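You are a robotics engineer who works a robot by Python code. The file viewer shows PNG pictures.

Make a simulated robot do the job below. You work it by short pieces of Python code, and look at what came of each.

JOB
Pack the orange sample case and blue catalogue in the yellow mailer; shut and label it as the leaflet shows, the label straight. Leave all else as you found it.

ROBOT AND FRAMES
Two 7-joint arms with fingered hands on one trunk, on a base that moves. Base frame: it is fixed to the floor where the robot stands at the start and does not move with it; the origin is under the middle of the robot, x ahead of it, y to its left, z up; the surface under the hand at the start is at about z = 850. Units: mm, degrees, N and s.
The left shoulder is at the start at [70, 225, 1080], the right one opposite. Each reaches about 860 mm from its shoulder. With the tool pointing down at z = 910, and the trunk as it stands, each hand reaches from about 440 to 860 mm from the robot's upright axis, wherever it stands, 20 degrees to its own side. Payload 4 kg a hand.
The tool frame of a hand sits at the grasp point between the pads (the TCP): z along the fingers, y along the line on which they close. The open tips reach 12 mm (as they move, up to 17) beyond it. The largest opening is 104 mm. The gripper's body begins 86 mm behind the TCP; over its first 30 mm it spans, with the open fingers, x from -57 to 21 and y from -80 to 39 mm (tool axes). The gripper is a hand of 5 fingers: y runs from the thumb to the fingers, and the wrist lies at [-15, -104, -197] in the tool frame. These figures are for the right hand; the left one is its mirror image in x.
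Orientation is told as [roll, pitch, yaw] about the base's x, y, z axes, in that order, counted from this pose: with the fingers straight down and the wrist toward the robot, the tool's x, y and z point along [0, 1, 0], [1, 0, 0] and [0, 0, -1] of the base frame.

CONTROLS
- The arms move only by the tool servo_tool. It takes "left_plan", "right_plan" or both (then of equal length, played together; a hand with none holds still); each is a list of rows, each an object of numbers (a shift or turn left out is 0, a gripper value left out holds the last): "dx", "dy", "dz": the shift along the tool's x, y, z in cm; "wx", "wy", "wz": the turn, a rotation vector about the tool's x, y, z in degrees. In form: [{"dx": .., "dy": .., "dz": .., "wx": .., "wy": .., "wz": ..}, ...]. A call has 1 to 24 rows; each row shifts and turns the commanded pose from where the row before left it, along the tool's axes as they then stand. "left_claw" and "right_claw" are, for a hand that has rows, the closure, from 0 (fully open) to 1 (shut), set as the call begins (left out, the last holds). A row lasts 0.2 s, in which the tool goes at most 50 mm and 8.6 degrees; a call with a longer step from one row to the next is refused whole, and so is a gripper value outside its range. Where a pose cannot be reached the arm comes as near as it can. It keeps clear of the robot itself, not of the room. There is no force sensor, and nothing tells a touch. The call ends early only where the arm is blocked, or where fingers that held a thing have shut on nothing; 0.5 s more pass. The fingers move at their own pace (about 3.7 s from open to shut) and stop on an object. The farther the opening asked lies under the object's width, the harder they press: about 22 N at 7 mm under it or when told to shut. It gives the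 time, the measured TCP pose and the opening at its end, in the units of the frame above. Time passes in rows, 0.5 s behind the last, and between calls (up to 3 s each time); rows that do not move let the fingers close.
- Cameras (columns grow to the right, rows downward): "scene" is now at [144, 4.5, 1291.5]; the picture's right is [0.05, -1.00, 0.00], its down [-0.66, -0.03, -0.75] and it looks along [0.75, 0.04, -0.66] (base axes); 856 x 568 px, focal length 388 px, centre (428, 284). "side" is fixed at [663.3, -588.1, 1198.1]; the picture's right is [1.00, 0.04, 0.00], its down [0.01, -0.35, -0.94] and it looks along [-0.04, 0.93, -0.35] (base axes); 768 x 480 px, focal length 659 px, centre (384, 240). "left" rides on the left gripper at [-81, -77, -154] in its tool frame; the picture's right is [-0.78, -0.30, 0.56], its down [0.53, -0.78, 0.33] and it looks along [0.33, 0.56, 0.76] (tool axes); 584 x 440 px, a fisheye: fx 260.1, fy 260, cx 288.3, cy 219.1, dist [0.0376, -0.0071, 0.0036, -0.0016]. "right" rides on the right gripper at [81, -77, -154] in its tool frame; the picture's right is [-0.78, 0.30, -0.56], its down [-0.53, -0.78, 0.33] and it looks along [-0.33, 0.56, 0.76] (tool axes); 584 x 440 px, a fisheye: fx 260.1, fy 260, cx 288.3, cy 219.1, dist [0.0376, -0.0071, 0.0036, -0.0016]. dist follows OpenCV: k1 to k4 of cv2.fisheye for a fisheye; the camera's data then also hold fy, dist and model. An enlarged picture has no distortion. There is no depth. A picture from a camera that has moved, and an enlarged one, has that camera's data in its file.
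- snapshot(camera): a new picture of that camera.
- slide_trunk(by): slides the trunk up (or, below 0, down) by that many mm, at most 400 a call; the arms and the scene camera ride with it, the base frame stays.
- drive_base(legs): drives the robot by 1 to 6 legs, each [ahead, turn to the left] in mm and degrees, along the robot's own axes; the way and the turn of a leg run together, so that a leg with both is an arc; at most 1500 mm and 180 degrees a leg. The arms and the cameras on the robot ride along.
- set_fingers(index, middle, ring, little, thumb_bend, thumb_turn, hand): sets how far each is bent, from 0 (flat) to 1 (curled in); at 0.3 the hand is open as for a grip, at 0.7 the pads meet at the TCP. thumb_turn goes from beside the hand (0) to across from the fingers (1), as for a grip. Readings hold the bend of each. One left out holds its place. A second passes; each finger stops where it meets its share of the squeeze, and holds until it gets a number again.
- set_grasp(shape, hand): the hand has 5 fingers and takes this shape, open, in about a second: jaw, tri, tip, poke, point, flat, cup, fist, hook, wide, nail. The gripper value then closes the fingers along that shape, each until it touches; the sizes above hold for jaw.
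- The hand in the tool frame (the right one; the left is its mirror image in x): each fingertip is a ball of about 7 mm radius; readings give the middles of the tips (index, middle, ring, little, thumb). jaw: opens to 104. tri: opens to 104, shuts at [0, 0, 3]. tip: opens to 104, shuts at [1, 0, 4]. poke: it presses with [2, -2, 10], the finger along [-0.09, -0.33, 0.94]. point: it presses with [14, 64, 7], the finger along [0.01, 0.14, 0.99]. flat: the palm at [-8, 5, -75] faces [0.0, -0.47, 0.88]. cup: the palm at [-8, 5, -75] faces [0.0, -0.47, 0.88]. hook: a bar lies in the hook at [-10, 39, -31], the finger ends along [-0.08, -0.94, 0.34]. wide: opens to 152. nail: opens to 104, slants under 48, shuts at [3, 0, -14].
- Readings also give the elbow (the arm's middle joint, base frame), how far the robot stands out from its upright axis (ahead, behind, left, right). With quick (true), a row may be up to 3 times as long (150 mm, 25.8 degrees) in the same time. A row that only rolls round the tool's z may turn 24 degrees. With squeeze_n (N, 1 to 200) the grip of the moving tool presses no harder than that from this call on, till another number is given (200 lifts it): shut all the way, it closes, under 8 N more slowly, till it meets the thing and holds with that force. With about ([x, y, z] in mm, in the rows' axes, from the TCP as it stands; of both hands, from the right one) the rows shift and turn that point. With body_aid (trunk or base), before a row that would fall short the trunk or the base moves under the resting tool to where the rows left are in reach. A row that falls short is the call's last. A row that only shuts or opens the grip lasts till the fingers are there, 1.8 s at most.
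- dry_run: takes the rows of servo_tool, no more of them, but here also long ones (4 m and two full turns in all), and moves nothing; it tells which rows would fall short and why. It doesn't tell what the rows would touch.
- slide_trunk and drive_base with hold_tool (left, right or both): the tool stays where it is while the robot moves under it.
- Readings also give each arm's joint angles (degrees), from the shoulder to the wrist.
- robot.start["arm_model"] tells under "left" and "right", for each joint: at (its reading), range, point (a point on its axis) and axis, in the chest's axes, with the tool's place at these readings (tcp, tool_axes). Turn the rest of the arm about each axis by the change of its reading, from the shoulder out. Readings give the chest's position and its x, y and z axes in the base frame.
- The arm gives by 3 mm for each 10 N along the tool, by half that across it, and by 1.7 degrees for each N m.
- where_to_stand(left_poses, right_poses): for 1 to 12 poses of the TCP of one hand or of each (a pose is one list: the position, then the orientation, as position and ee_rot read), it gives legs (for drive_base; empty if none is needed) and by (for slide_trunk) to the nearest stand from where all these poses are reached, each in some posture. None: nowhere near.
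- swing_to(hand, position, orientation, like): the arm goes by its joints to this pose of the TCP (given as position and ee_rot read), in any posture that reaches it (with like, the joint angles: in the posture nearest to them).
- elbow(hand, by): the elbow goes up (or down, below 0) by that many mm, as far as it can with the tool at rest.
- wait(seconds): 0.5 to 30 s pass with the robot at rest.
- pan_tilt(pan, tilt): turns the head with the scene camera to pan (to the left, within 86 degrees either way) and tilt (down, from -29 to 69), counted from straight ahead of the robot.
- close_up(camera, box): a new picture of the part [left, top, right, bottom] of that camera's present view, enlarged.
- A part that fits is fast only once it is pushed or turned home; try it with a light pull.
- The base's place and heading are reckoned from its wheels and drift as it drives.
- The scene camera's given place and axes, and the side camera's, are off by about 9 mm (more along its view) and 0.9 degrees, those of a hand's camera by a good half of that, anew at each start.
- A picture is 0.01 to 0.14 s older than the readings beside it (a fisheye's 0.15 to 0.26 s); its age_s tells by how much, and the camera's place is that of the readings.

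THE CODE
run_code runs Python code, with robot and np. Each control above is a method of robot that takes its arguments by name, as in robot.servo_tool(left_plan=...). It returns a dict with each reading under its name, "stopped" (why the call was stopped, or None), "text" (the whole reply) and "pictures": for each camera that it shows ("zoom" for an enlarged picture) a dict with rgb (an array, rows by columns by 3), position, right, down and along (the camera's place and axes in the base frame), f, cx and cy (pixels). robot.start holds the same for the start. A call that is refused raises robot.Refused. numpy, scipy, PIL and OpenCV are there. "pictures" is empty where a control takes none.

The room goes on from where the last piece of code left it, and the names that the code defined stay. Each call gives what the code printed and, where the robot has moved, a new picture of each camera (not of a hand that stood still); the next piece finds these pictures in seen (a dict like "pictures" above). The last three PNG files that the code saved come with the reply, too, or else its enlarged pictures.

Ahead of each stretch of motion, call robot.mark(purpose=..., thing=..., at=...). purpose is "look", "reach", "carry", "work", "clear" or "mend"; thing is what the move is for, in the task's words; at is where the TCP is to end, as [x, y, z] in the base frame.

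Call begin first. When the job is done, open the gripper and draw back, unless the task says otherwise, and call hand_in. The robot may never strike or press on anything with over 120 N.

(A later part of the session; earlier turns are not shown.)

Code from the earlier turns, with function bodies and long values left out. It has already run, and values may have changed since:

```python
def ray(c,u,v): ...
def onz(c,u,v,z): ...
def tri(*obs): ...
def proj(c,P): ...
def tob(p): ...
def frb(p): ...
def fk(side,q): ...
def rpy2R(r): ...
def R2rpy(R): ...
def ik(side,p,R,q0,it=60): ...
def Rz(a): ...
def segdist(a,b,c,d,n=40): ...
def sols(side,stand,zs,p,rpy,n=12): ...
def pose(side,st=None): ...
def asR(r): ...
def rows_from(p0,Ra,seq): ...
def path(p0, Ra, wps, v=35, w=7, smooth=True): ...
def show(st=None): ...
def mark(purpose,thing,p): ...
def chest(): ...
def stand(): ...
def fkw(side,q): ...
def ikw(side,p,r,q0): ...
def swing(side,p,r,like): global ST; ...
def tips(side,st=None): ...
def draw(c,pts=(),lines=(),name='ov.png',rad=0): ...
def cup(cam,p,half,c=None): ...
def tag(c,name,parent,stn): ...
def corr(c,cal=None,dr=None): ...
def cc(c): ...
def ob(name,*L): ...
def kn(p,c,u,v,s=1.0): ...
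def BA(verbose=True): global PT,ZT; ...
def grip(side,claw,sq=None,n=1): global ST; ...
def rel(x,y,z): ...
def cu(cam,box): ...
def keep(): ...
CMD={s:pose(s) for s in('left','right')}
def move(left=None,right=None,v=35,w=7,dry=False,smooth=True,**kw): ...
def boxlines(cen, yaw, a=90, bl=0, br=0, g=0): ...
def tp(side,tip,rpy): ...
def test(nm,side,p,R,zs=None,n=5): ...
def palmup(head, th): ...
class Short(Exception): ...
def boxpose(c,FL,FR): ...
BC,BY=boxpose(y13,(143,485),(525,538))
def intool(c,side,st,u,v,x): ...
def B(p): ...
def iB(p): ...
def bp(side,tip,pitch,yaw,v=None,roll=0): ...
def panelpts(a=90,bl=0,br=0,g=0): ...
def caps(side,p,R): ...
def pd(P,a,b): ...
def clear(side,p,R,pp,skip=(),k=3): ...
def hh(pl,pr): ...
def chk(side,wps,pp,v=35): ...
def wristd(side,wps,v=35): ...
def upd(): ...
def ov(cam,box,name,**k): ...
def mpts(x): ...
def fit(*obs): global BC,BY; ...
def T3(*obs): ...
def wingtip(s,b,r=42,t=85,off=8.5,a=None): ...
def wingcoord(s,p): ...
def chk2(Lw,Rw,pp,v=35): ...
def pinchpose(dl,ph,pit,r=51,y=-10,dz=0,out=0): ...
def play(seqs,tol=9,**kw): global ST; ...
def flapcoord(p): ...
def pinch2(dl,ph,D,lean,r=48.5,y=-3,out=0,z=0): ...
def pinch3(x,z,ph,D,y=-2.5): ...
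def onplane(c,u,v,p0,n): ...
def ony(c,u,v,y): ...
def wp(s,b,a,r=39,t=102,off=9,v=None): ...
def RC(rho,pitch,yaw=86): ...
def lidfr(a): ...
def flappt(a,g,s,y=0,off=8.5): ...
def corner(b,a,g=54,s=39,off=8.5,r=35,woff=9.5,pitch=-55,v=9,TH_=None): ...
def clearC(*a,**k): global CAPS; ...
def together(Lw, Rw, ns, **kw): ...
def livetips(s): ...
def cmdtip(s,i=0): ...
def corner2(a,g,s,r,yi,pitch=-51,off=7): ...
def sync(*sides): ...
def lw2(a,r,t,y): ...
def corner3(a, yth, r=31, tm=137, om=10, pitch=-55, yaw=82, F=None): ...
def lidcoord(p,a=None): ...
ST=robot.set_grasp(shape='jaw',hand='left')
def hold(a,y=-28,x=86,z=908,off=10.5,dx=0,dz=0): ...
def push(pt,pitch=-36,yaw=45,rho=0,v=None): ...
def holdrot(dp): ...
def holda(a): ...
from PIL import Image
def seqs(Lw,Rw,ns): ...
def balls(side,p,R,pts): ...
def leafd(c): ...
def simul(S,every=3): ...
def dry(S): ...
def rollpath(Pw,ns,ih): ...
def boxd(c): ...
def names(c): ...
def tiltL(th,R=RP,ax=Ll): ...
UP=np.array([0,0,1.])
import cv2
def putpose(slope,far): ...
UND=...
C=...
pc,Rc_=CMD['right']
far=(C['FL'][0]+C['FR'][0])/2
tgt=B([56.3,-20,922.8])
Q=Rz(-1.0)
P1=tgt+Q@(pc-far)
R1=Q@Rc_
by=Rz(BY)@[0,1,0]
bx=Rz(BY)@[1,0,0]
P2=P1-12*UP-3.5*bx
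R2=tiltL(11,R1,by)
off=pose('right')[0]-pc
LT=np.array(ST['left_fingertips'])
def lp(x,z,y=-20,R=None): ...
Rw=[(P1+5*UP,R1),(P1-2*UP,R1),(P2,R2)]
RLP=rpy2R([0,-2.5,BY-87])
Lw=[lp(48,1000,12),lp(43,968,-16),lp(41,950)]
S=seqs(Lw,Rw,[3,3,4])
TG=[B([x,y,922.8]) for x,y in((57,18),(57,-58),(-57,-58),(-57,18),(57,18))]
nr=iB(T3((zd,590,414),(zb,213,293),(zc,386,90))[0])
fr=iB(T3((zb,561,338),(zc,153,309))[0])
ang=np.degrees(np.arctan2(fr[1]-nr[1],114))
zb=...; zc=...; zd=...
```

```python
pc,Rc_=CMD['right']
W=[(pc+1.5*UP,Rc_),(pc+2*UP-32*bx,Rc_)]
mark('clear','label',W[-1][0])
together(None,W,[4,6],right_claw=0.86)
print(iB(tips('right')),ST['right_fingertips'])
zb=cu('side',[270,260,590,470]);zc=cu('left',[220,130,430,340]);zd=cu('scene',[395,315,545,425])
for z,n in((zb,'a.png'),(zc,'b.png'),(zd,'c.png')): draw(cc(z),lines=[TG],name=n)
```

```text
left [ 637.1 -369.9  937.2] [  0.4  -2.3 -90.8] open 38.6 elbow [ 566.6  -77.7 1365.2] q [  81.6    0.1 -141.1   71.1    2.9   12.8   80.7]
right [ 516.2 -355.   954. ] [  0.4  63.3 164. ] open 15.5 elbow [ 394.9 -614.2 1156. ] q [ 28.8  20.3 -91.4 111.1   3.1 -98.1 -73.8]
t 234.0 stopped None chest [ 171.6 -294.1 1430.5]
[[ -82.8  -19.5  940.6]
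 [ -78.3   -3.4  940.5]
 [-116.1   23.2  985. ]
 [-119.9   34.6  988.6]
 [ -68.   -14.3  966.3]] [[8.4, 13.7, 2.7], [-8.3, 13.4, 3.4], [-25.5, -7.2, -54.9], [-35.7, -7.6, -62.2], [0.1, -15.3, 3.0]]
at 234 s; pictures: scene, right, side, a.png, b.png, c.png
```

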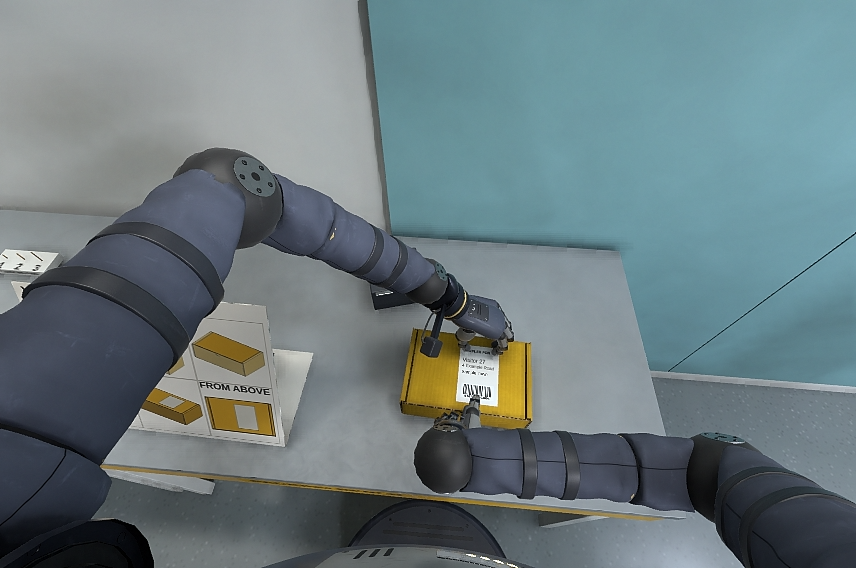

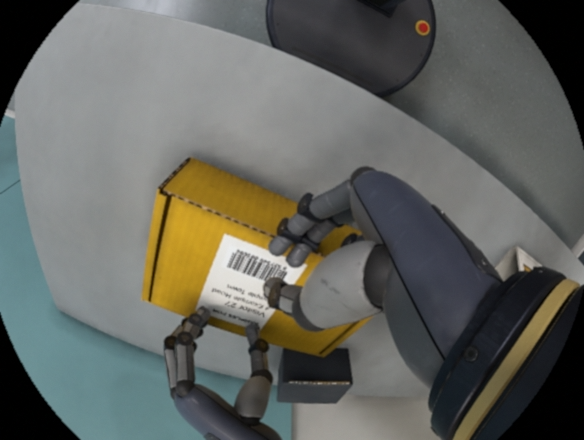

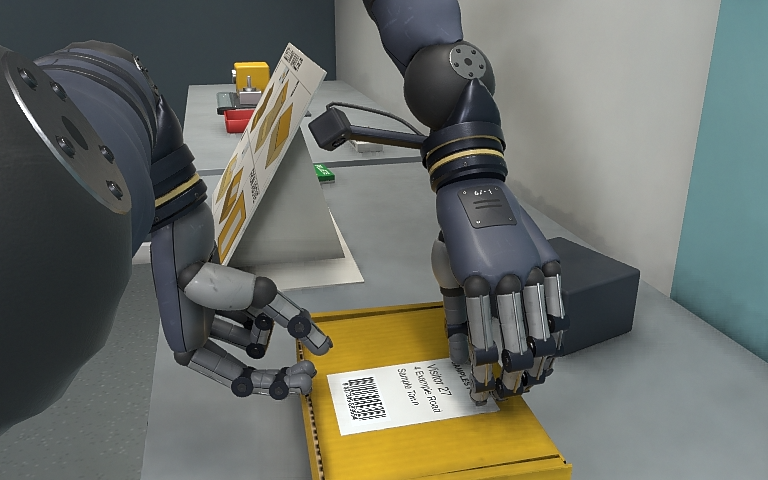

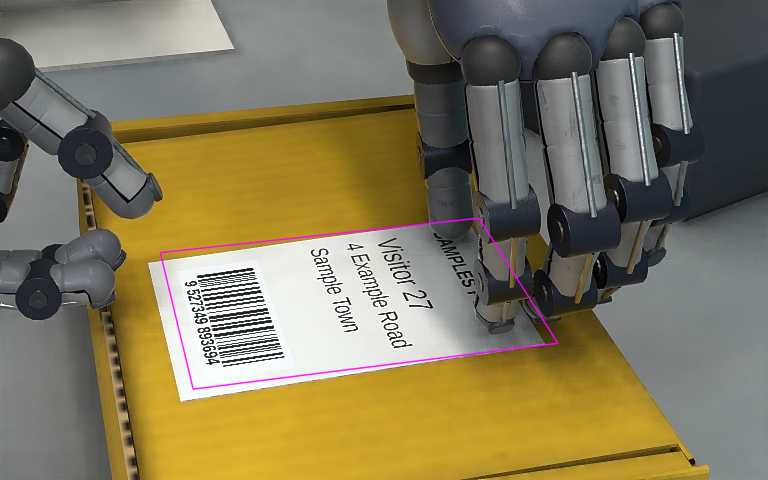

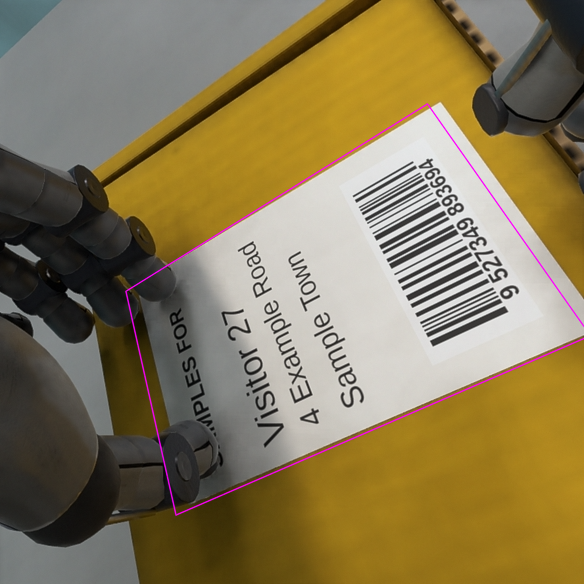

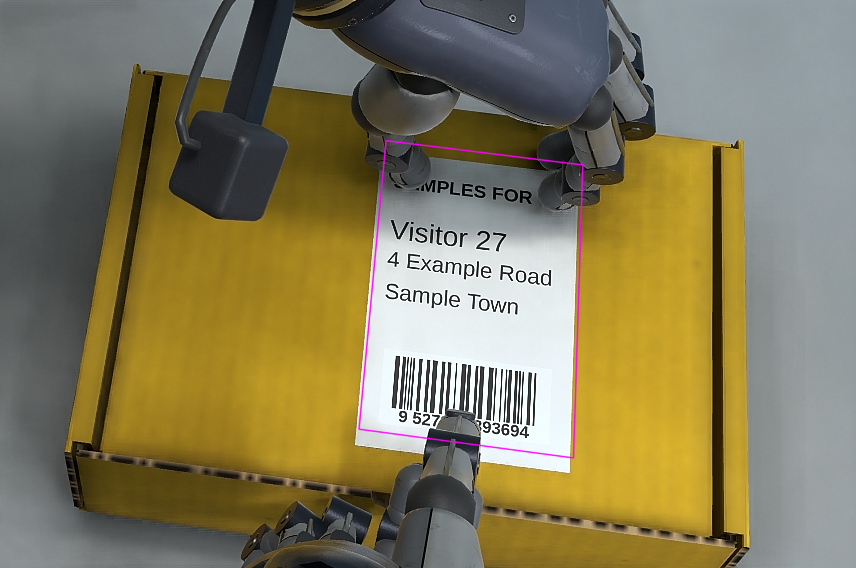

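```python
H=cv2.getPerspectiveTransform(np.float32([[134,65],[744,141],[750,548],[64,451]]),np.float32([[78,120],[78,-120],[-78,-120],[-78,120]]))
Q=cv2.perspectiveTransform(np.float32([[[355,446],[569,473],[578,215],[378,176]]]),H)[0];print(Q)
fit((zd,dict(FL=(64,451),BL=(134,65),BR=(744,141),FR=(750,548))))
pc,Rc_=CMD['right'];RE=Rz(20)@Rc_;PE=np.array([470,-520,1010.])
def dab(x,y=-18,z=928.5,x0=None):
    return [lp((x0+x)/2,944,y),lp(x,936,y),lp(x,z,y),lp(x,z,y),lp(x,936,y)],[1,1,2,2,1]
Lw=[lp(42,936,-18)];ns=[2]
for x0,x in((42,-8),(-8,-46)):
    w_,n_=dab(x,x0=x0);Lw+=w_;ns+=n_
ns[1]=ns[2]=ns[6]=ns[7]=2
S=seqs(Lw,None,ns);n=len(S['left'])
SR=seqs(None,[(pc+[-16,-25,16],Rz(3)@Rc_),(PE,RE)],[2,8])['right'];S['right']=SR+[SR[-1]]*(n-len(SR))
print(n);simul(S,2);dry(S)
```

```text
[[-61.8  18.1]
 [-60.8 -57.4]
 [ 37.9 -57.2]
 [ 43.4  19.4]]
box [ 592.7 -347. ] -3.5 {'a': -0.6, 'bl': 88.0, 'br': 87.3, 'g': 91.6}
[('FL', 1.1), ('BL', 1.0), ('BR', 1.1), ('FR', 1.3)]
20
1 gap 79 (7, 3) leaf 152 L [  82.    1. -141.   72.    3.   13.   81.] R [ 29.  26. -93. 119.   2. -99. -74.] e 0.000 0.000
3 gap 81 (1, 3) leaf 152 L [  84.    2. -141.   79.    3.    8.   81.] R [ 30.  34. -96. 126.   1. -97. -77.] e 0.000 0.000
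5 gap 81 (1, 3) leaf 145 L [  83.    3. -140.   84.    3.    3.   80.] R [ 31.  42. -98. 132.  -1. -92. -79.] e 0.001 0.000
7 gap 105 (0, 0) leaf 141 L [  81.    3. -140.   82.    2.    4.   80.] R [  32.   52. -101.  137.   -3.  -85.  -82.] e 0.000 0.000
9 gap 128 (0, 0) leaf 141 L [  81.    3. -140.   82.    2.    4.   80.] R [  34.   64. -103.  140.   -5.  -74.  -86.] e 0.000 0.000
11 gap 121 (0, 0) leaf 147 L [  84.    4. -140.   86.    3.    2.   80.] R [  34.   64. -103.  140.   -5.  -74.  -86.] e 0.000 0.000
13 gap 103 (0, 0) leaf 146 L [  83.    5. -140.   91.    2.   -3.   80.] R [  34.   64. -103.  140.   -5.  -74.  -86.] e 0.001 0.000
15 gap 100 (0, 0) leaf 140 L [  82.    5. -140.   90.    2.   -4.   79.] R [  34.   64. -103.  140.   -5.  -74.  -86.] e 0.000 0.000
17 gap 100 (0, 0) leaf 139 L [  81.    5. -140.   90.    1.   -3.   79.] R [  34.   64. -103.  140.   -5.  -74.  -86.] e 0.000 0.000
19 gap 99 (0, 0) leaf 143 L [  82.    5. -140.   91.    2.   -4.   79.] R [  34.   64. -103.  140.   -5.  -74.  -86.] e 0.000 0.000
left max step 1.591650759337066 0.0
right max step 2.100661913521765 2.1250000000000138
every row is in reach
left fingertips at the last pose, as now bent (base frame): [[630.0, -222.0, 936.0], [646.0, -218.0, 937.0], [661.0, -214.0, 941.0], [676.0, -211.0, 953.0], [620.0, -168.0, 936.0]]
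right fingertips at the last pose, as now bent (base frame): [[599.0, -375.0, 997.0], [593.0, -360.0, 997.0], [547.0, -358.0, 1043.0], [538.0, -350.0, 1047.0], [608.0, -363.0, 1024.0]]
at 234 s; pictures: scene, side
```

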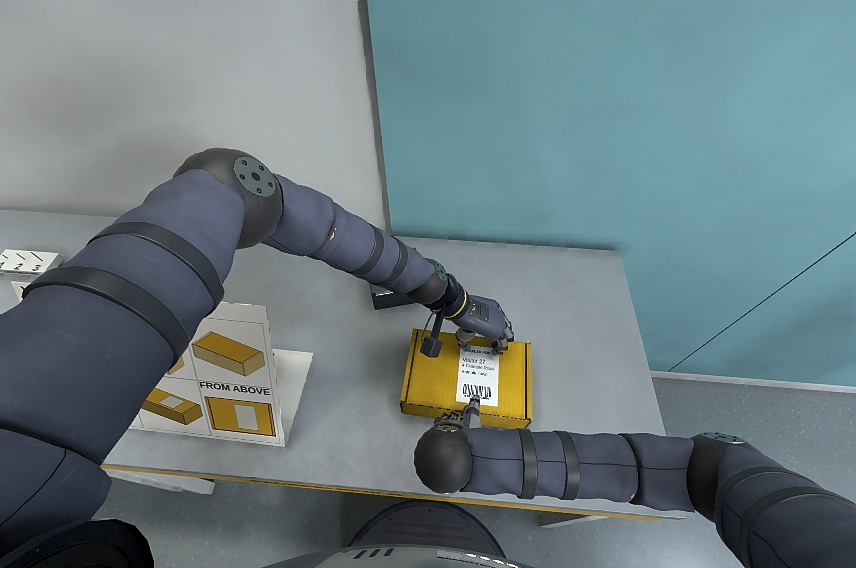

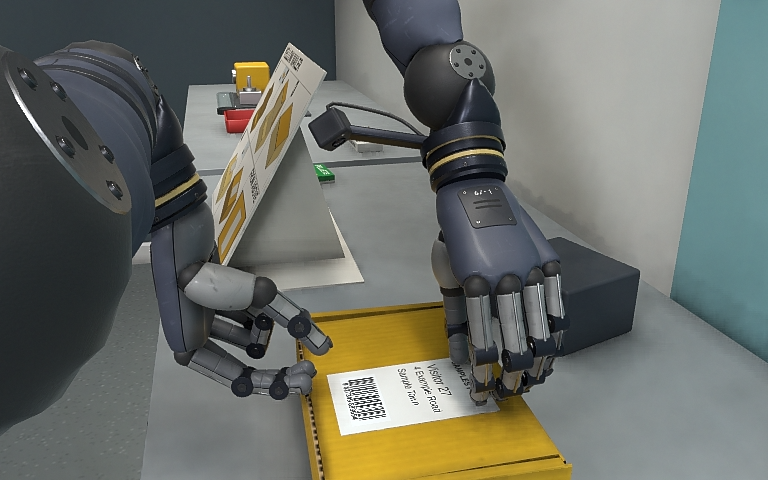

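```python
PE=np.array([478,-550,978.])
Lw=[lp(43,937,-18)];ns=[2]
for x0,x,z_ in((42,-8,928),(-8,-46,927.5)):
    w_,n_=dab(x,z=z_,x0=x0);Lw+=w_;ns+=[2,2,2,2,1]
Lw=Lw[:-1];ns=ns[:-1];ns[-1]=1
S=seqs(Lw,None,ns);n=len(S['left'])
SR=seqs(None,[(pc+[-18,-25,14],Rz(3)@Rc_),(PE,RE)],[2,8])['right'];S['right']=SR+[SR[-1]]*(n-len(SR))
mark('work','label',Lw[-1][0])
play(S,right_claw=0.0)
print(iB(tips('left')),ST['left_fingertips'],pose('left')[0]-CMD['left'][0])
zb=cu('side',[270,260,590,470]);zc=cu('left',[150,130,400,380]);zd=cu('scene',[395,320,545,440])
for z,n in((zb,'a.png'),(zc,'b.png'),(zd,'c.png')): Image.fromarray(z['rgb']).save(n)
```

```text
left [ 546.7 -362.8  933.3] [  0.4  -2.6 -90.9] open 38.6 elbow [ 567.3  -53.7 1363.8] q [  81.1    4.8 -139.7   90.6    2.1   -4.    77.4]
right [ 481.3 -549.6  979.6] [   0.7   63.3 -175.9] open 96.6 elbow [ 321.6 -814.2 1305.8] q [  32.3   67.3 -102.   133.    -5.7  -64.7  -86. ]
t 237.7 stopped None chest [ 172.1 -293.9 1430.6]
[[-50.  -45.4 929.2]
 [-32.9 -44.6 930.1]
 [-16.5 -45.6 934.5]
 [ -2.  -45.2 947.6]
 [-45.5   9.1 929.7]] [[-6.3, 26.3, 5.3], [10.8, 26.3, 4.5], [27.1, 28.3, 0.3], [41.7, 29.1, -12.7], [0.6, -27.8, 2.3]] [-2.   0.4  1.8]
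at 240 s; pictures: scene, right, left, side, a.png, b.png, c.png
```

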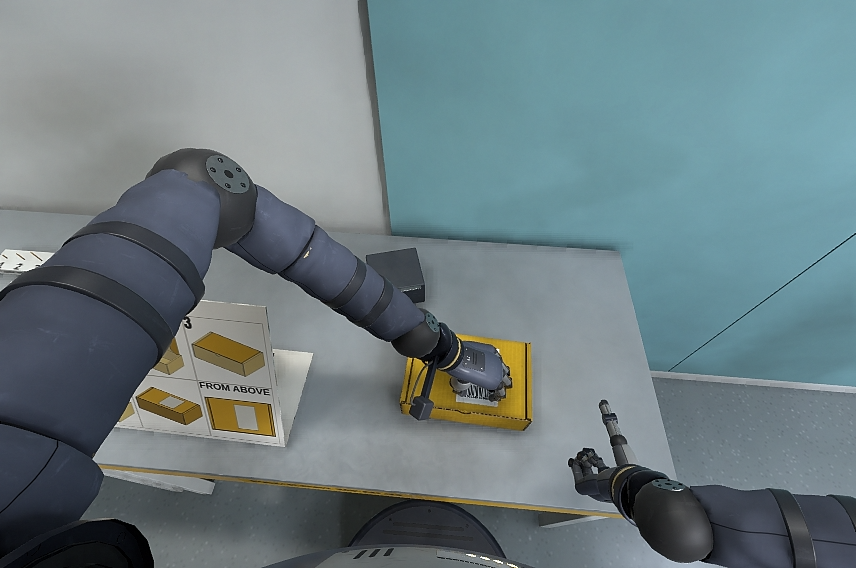

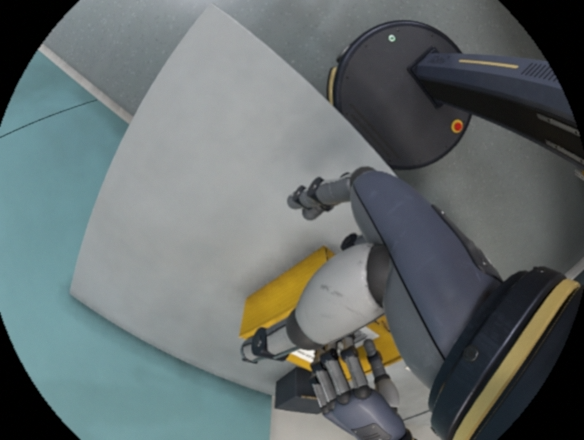

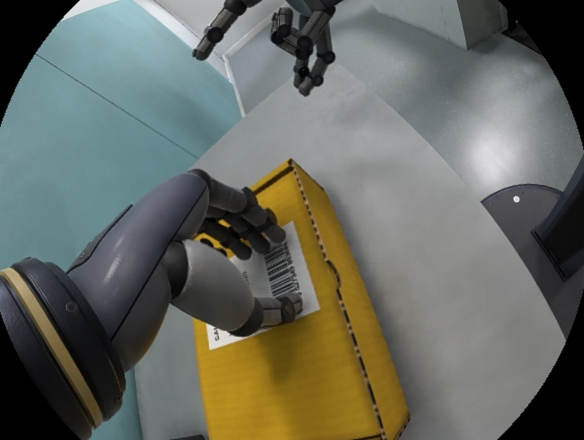

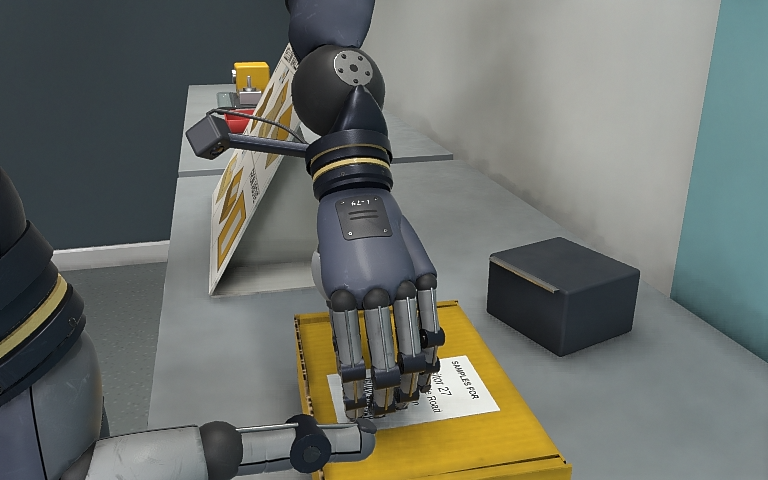

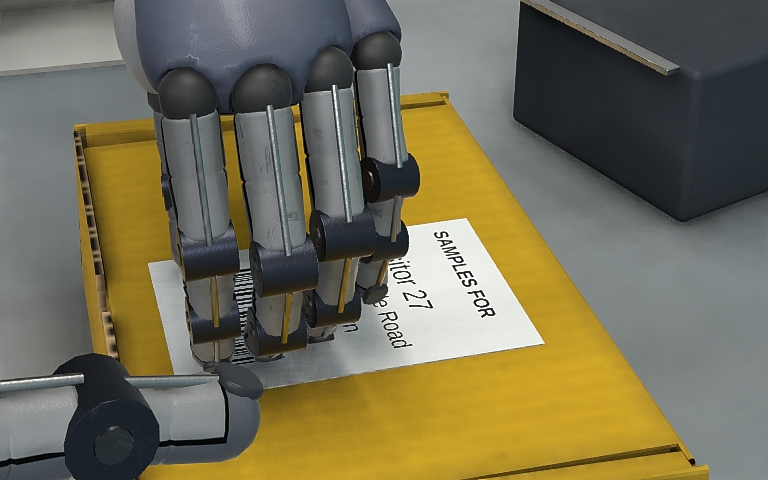

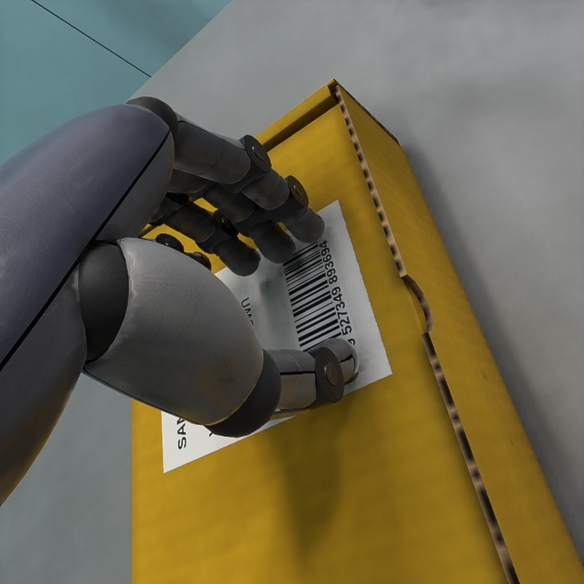

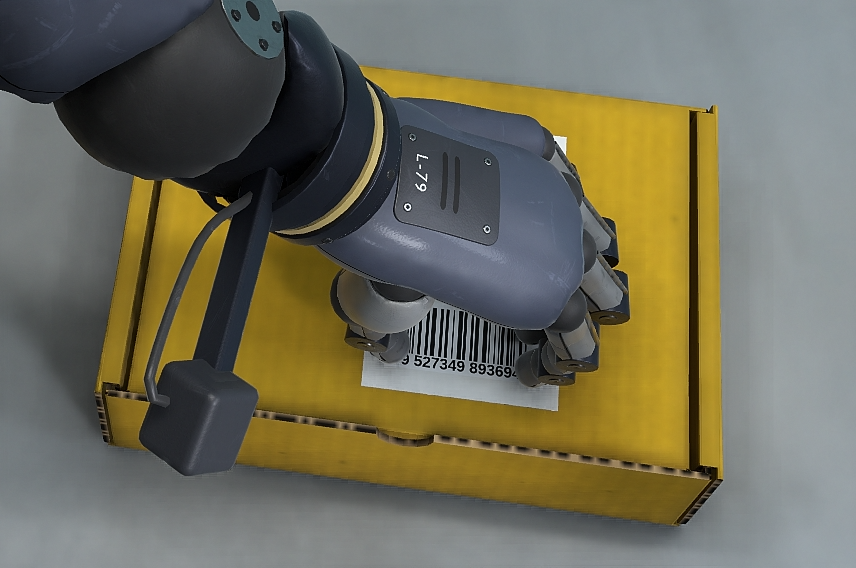

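```python
Lw=[lp(-46,942,-18),lp(-5,948,-18),lp(32,938,-18),lp(32,928,-18),lp(32,928,-18),lp(32,937,-18)];ns=[1,3,3,2,2,1]
for x0,x,z_ in((32,-7,927),(-7,-44,926)):
    w_,n_=dab(x,z=z_,x0=x0);Lw+=w_;ns+=[2,2,2,2,1]
Lw=Lw[:-1];ns=ns[:-1];ns[-1]=1;ns[6]=1;ns[11]=1;ns[1]=3;ns[-3]=1
print(sum(ns))
mark('work','label',Lw[-1][0])
together(Lw,None,ns,left_claw=0.96)
print(iB(tips('left')),ST['left_fingertips'],pose('left')[0]-CMD['left'][0])
zb=cu('side',[270,260,590,470]);zc=cu('left',[150,130,400,380]);zd=cu('scene',[395,320,545,440])
for z,n in((zb,'a.png'),(zc,'b.png'),(zd,'c.png')): Image.fromarray(z['rgb']).save(n)
```

```text
25
left [ 550.7 -363.4  933.1] [  0.6  -2.7 -90.8] open 5.0 elbow [ 566.1  -51.1 1368.1] q [  80.9    5.  -139.4   90.     4.    -3.4   75.1]
right [ 480.8 -549.5  978.5] [   0.7   63.3 -175.9] open 96.6 elbow [ 321.6 -814.2 1305.8] q [  32.3   67.3 -102.   133.    -5.7  -64.7  -86. ]
t 246.9 stopped None chest [ 172.  -291.4 1430.3]
[[-46.7 -27.7 929.8]
 [-29.9 -29.2 930.2]
 [-13.3 -28.2 933.2]
 [  3.2 -27.3 945.9]
 [-41.8 -10.5 930.1]] [[-6.2, 8.4, 3.6], [10.5, 10.7, 3.5], [27.2, 10.6, 0.7], [43.8, 11.1, -11.8], [-0.5, -8.5, 2.6]] [-0.1 -0.   3.1]
at 249 s; pictures: scene, left, side, a.png, b.png, c.png
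```

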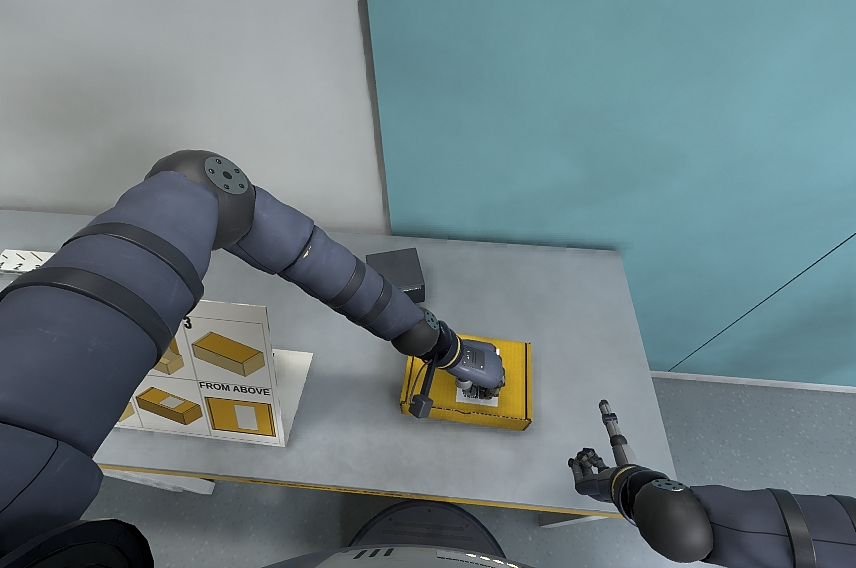

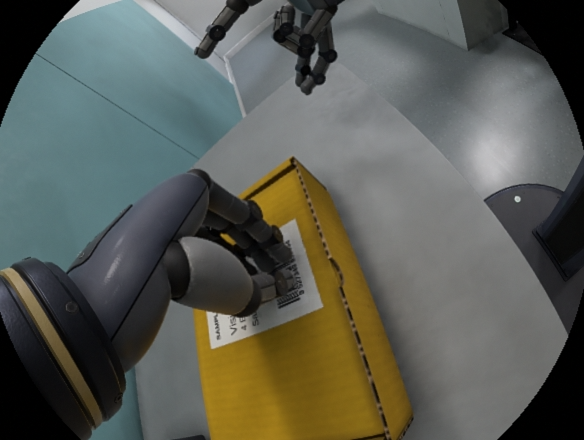

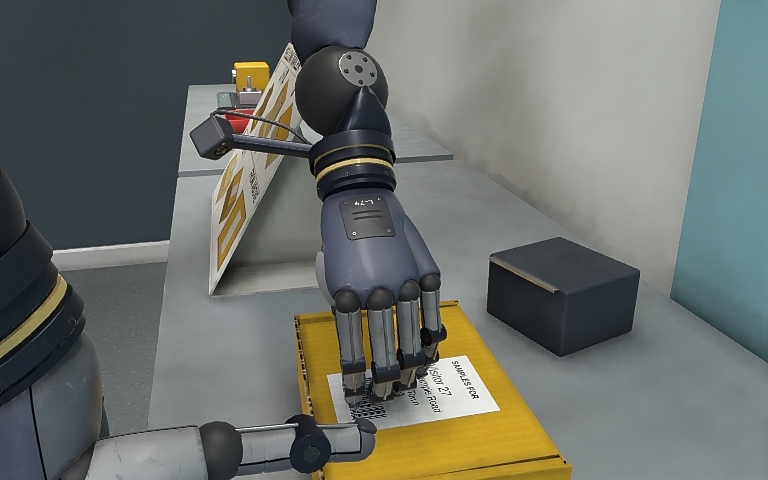

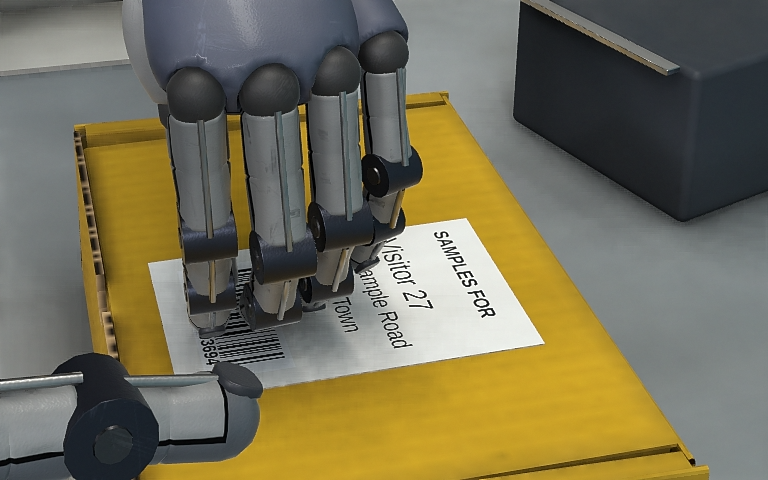

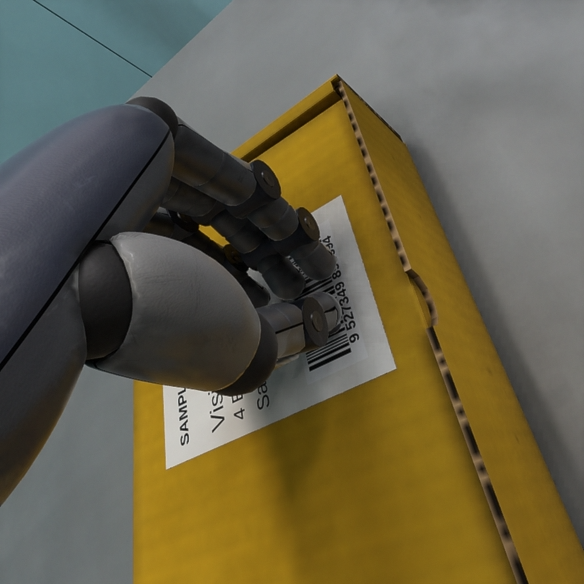

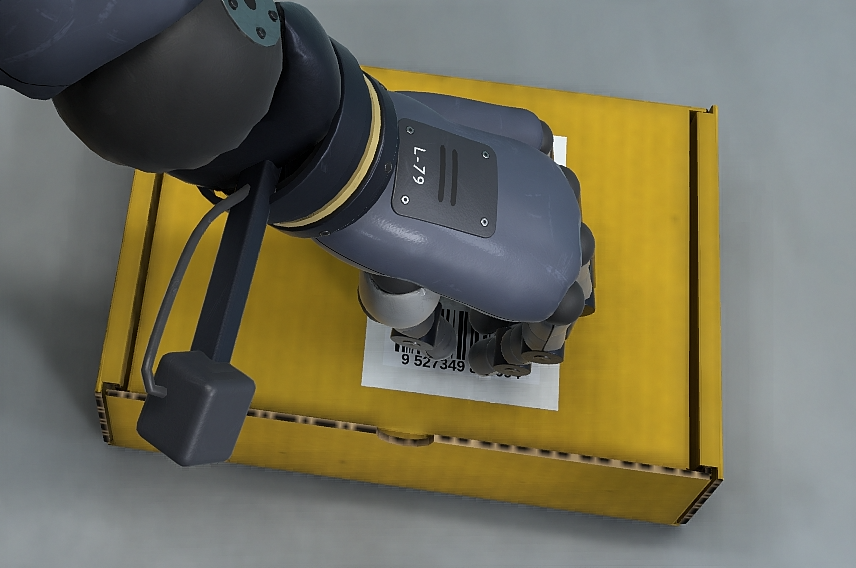

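```python
pl,Rl=CMD['left']
Lw=[(pl+[0,0,16],Rl),(pl+[0,25,75],Rl),([555,-215,1070],rpy2R([0,-8,-85]))]
S=seqs(Lw,None,[1,2,5]);simul(S,2)
mark('clear','yellow mailer',np.array(Lw[-1][0]))
play(S,left_claw=0.0)
zb=cu('side',[270,270,590,480]);zd=cu('scene',[385,318,550,440]);zc=cu('left',[250,110,480,340])
for z,n in((zb,'a.png'),(zc,'b.png'),(zd,'c.png')): Image.fromarray(z['rgb']).save(n)
```

```text
1 gap 123 (0, 3) leaf 159 L [  88.    6. -140.   97.    7.   -4.   77.] R [  32.   68. -102.  133.   -7.  -64.  -85.] e 0.000 0.000
3 gap 149 (0, 3) leaf 158 L [  96.   14. -140.  107.    7.   -4.   77.] R [  32.   68. -102.  133.   -7.  -64.  -85.] e 0.000 0.000
5 gap 198 (0, 3) leaf 138 L [ 100.   24. -141.  114.    4.   -3.   76.] R [  32.   68. -102.  133.   -7.  -64.  -85.] e 0.000 0.000
7 gap 258 (0, 2) leaf 107 L [ 103.   37. -145.  118.    1.    3.   72.] R [  32.   68. -102.  133.   -7.  -64.  -85.] e 0.000 0.000
left max step 3.356734143156694 1.5214853464638898
left [ 555.5 -214.9 1069.8] [  0.3  -8.1 -85.7] open 100.2 elbow [ 506.5  126.5 1477.6] q [ 103.2   37.3 -144.8  117.6    2.8    3.3   69.2]
right [ 483.  -550.1  977.6] [   0.6   63.3 -176. ] open 96.6 elbow [ 321.6 -814.2 1305.8] q [  32.3   67.4 -102.   133.1   -5.7  -64.7  -86. ]
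t 252.4 stopped None chest [ 173.  -294.6 1431.2]
at 255 s; pictures: scene, left, side, a.png, b.png, c.png
```

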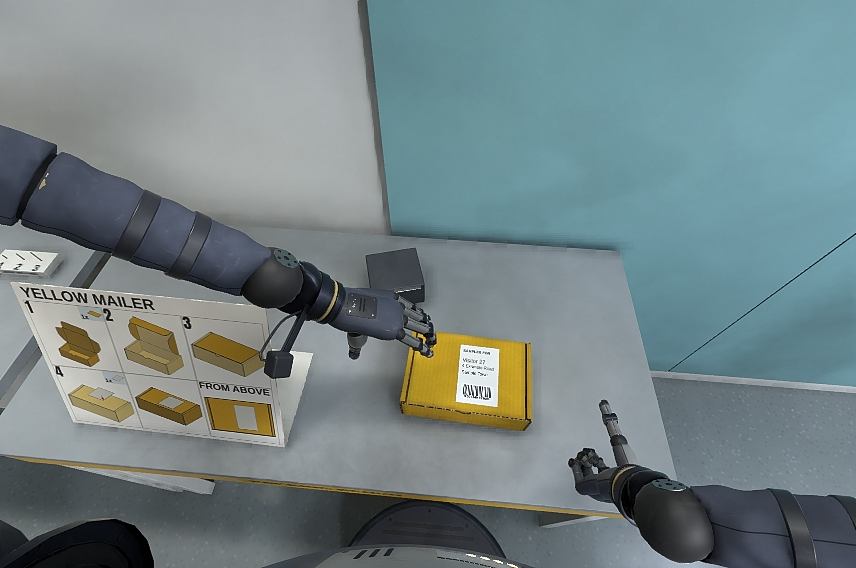

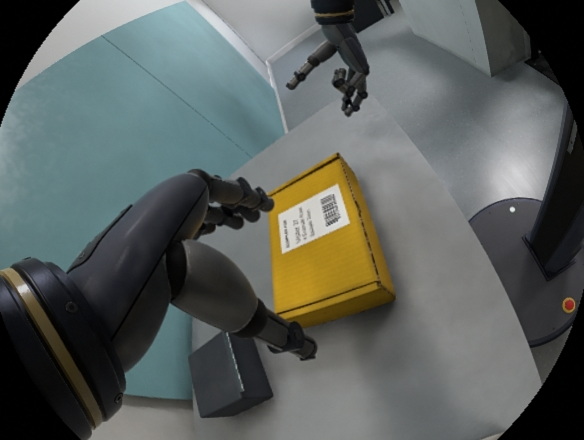

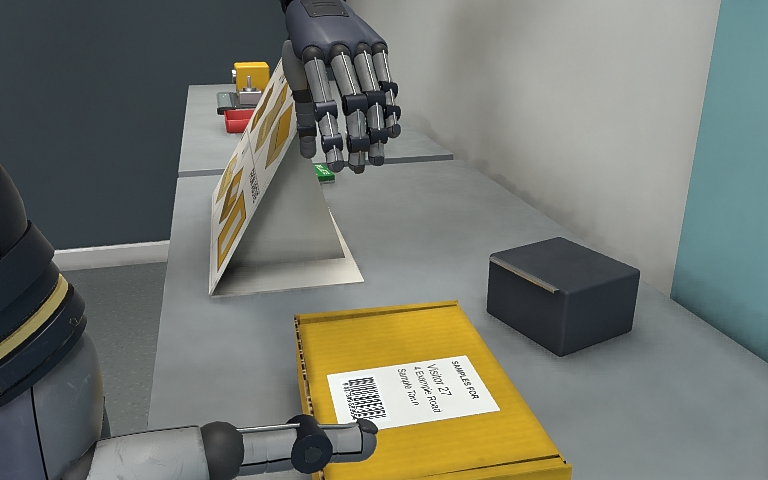

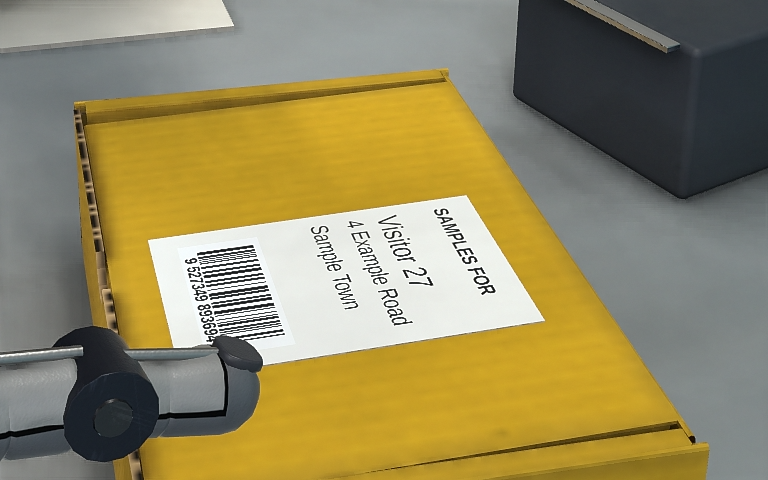

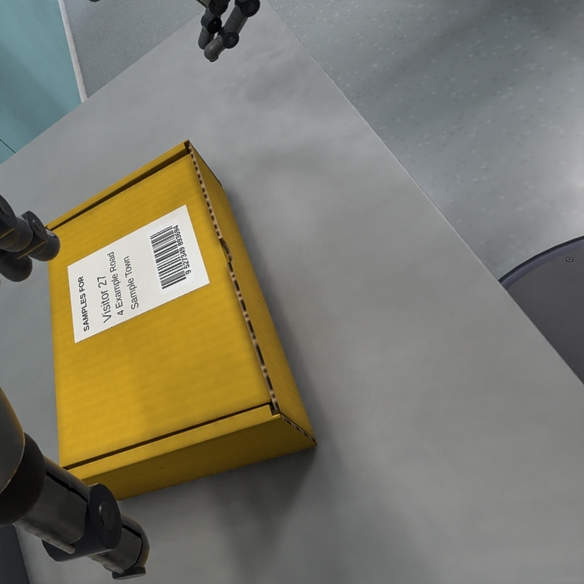

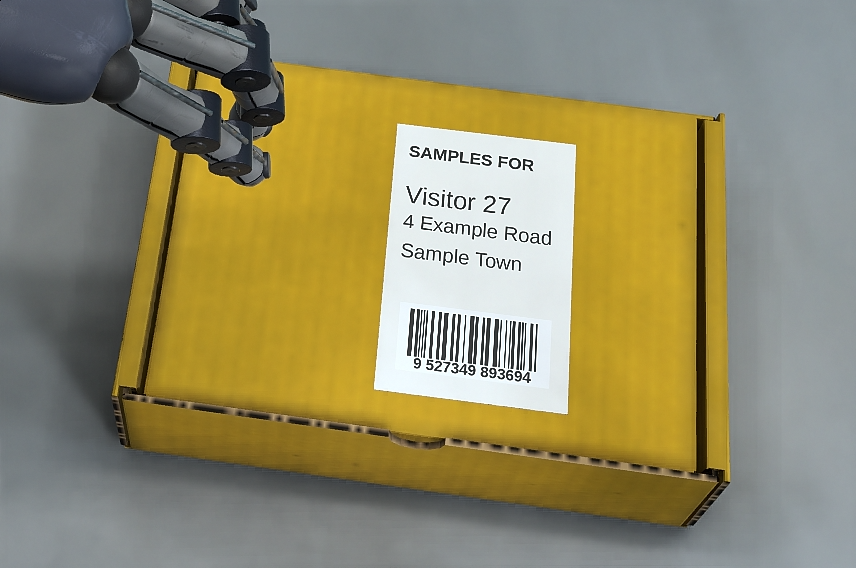

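```python
fit((zd,dict(FL=(112,398),BR=(724,114),FR=(731,482))),(zb,dict(FL=(74,102),BL=(448,69),BR=(709,444))))
P={k:iB(T3((zd,*a),(zb,*b))[0]) for k,a,b in(('FL',(397,124),(466,195)),('FR',(576,145),(544,321)),('NL',(374,389),(148,240)))};print(P)
o_,d_=ray(cc(zd),568,414);o_=tob(o_);d_=tob(d_);P['NR']=iB(o_+d_*(P['NL'][2]-o_[2])/d_[2])
c_=np.mean(list(P.values()),0);ax=(P['FL']+P['FR']-P['NL']-P['NR'])/2;print(c_,np.degrees(np.arctan2(ax[1],ax[0])),np.degrees(np.arctan2(ax[2],ax[0])))
g=cu('scene',[10,280,290,450]);Image.fromarray(g['rgb']).save('a.png')
```

```text
box [ 593.  -347.3] -3.36 {'a': -0.6, 'bl': 88.0, 'br': 87.3, 'g': 91.6}
[('FL', 1.8), ('BR', 0.4), ('FR', 1.2), ('FL', 0.9), ('BL', 1.1), ('BR', 1.2)]
{'FL': array([ 53.6,  19.8, 922.2]), 'FR': array([ 54.2, -56.6, 922.1]), 'NL': array([-60.2,  18.7, 918.6])}
[ -3.1 -18.9 920.4] 0.5219298508893437 1.7894899230311208
at 257 s; pictures: a.png
```

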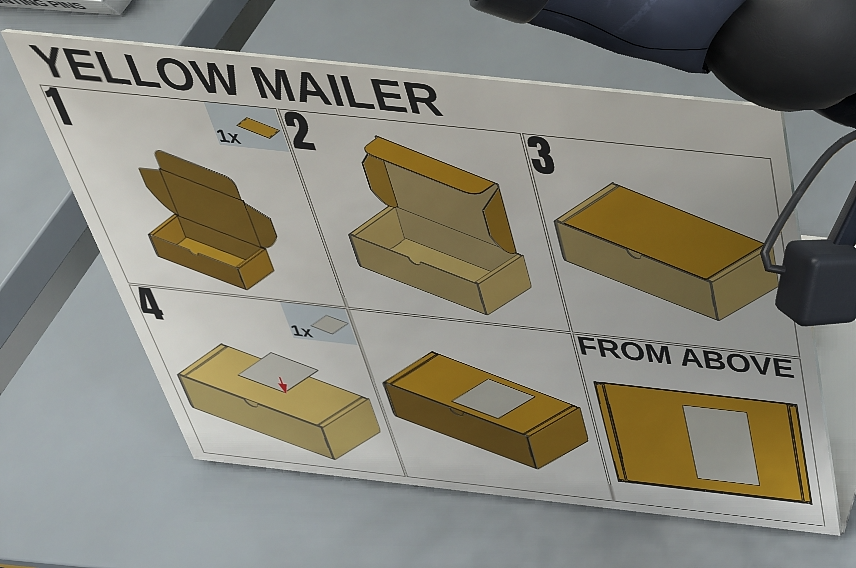

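Request:
hand_in()

```text
Handed in.
```

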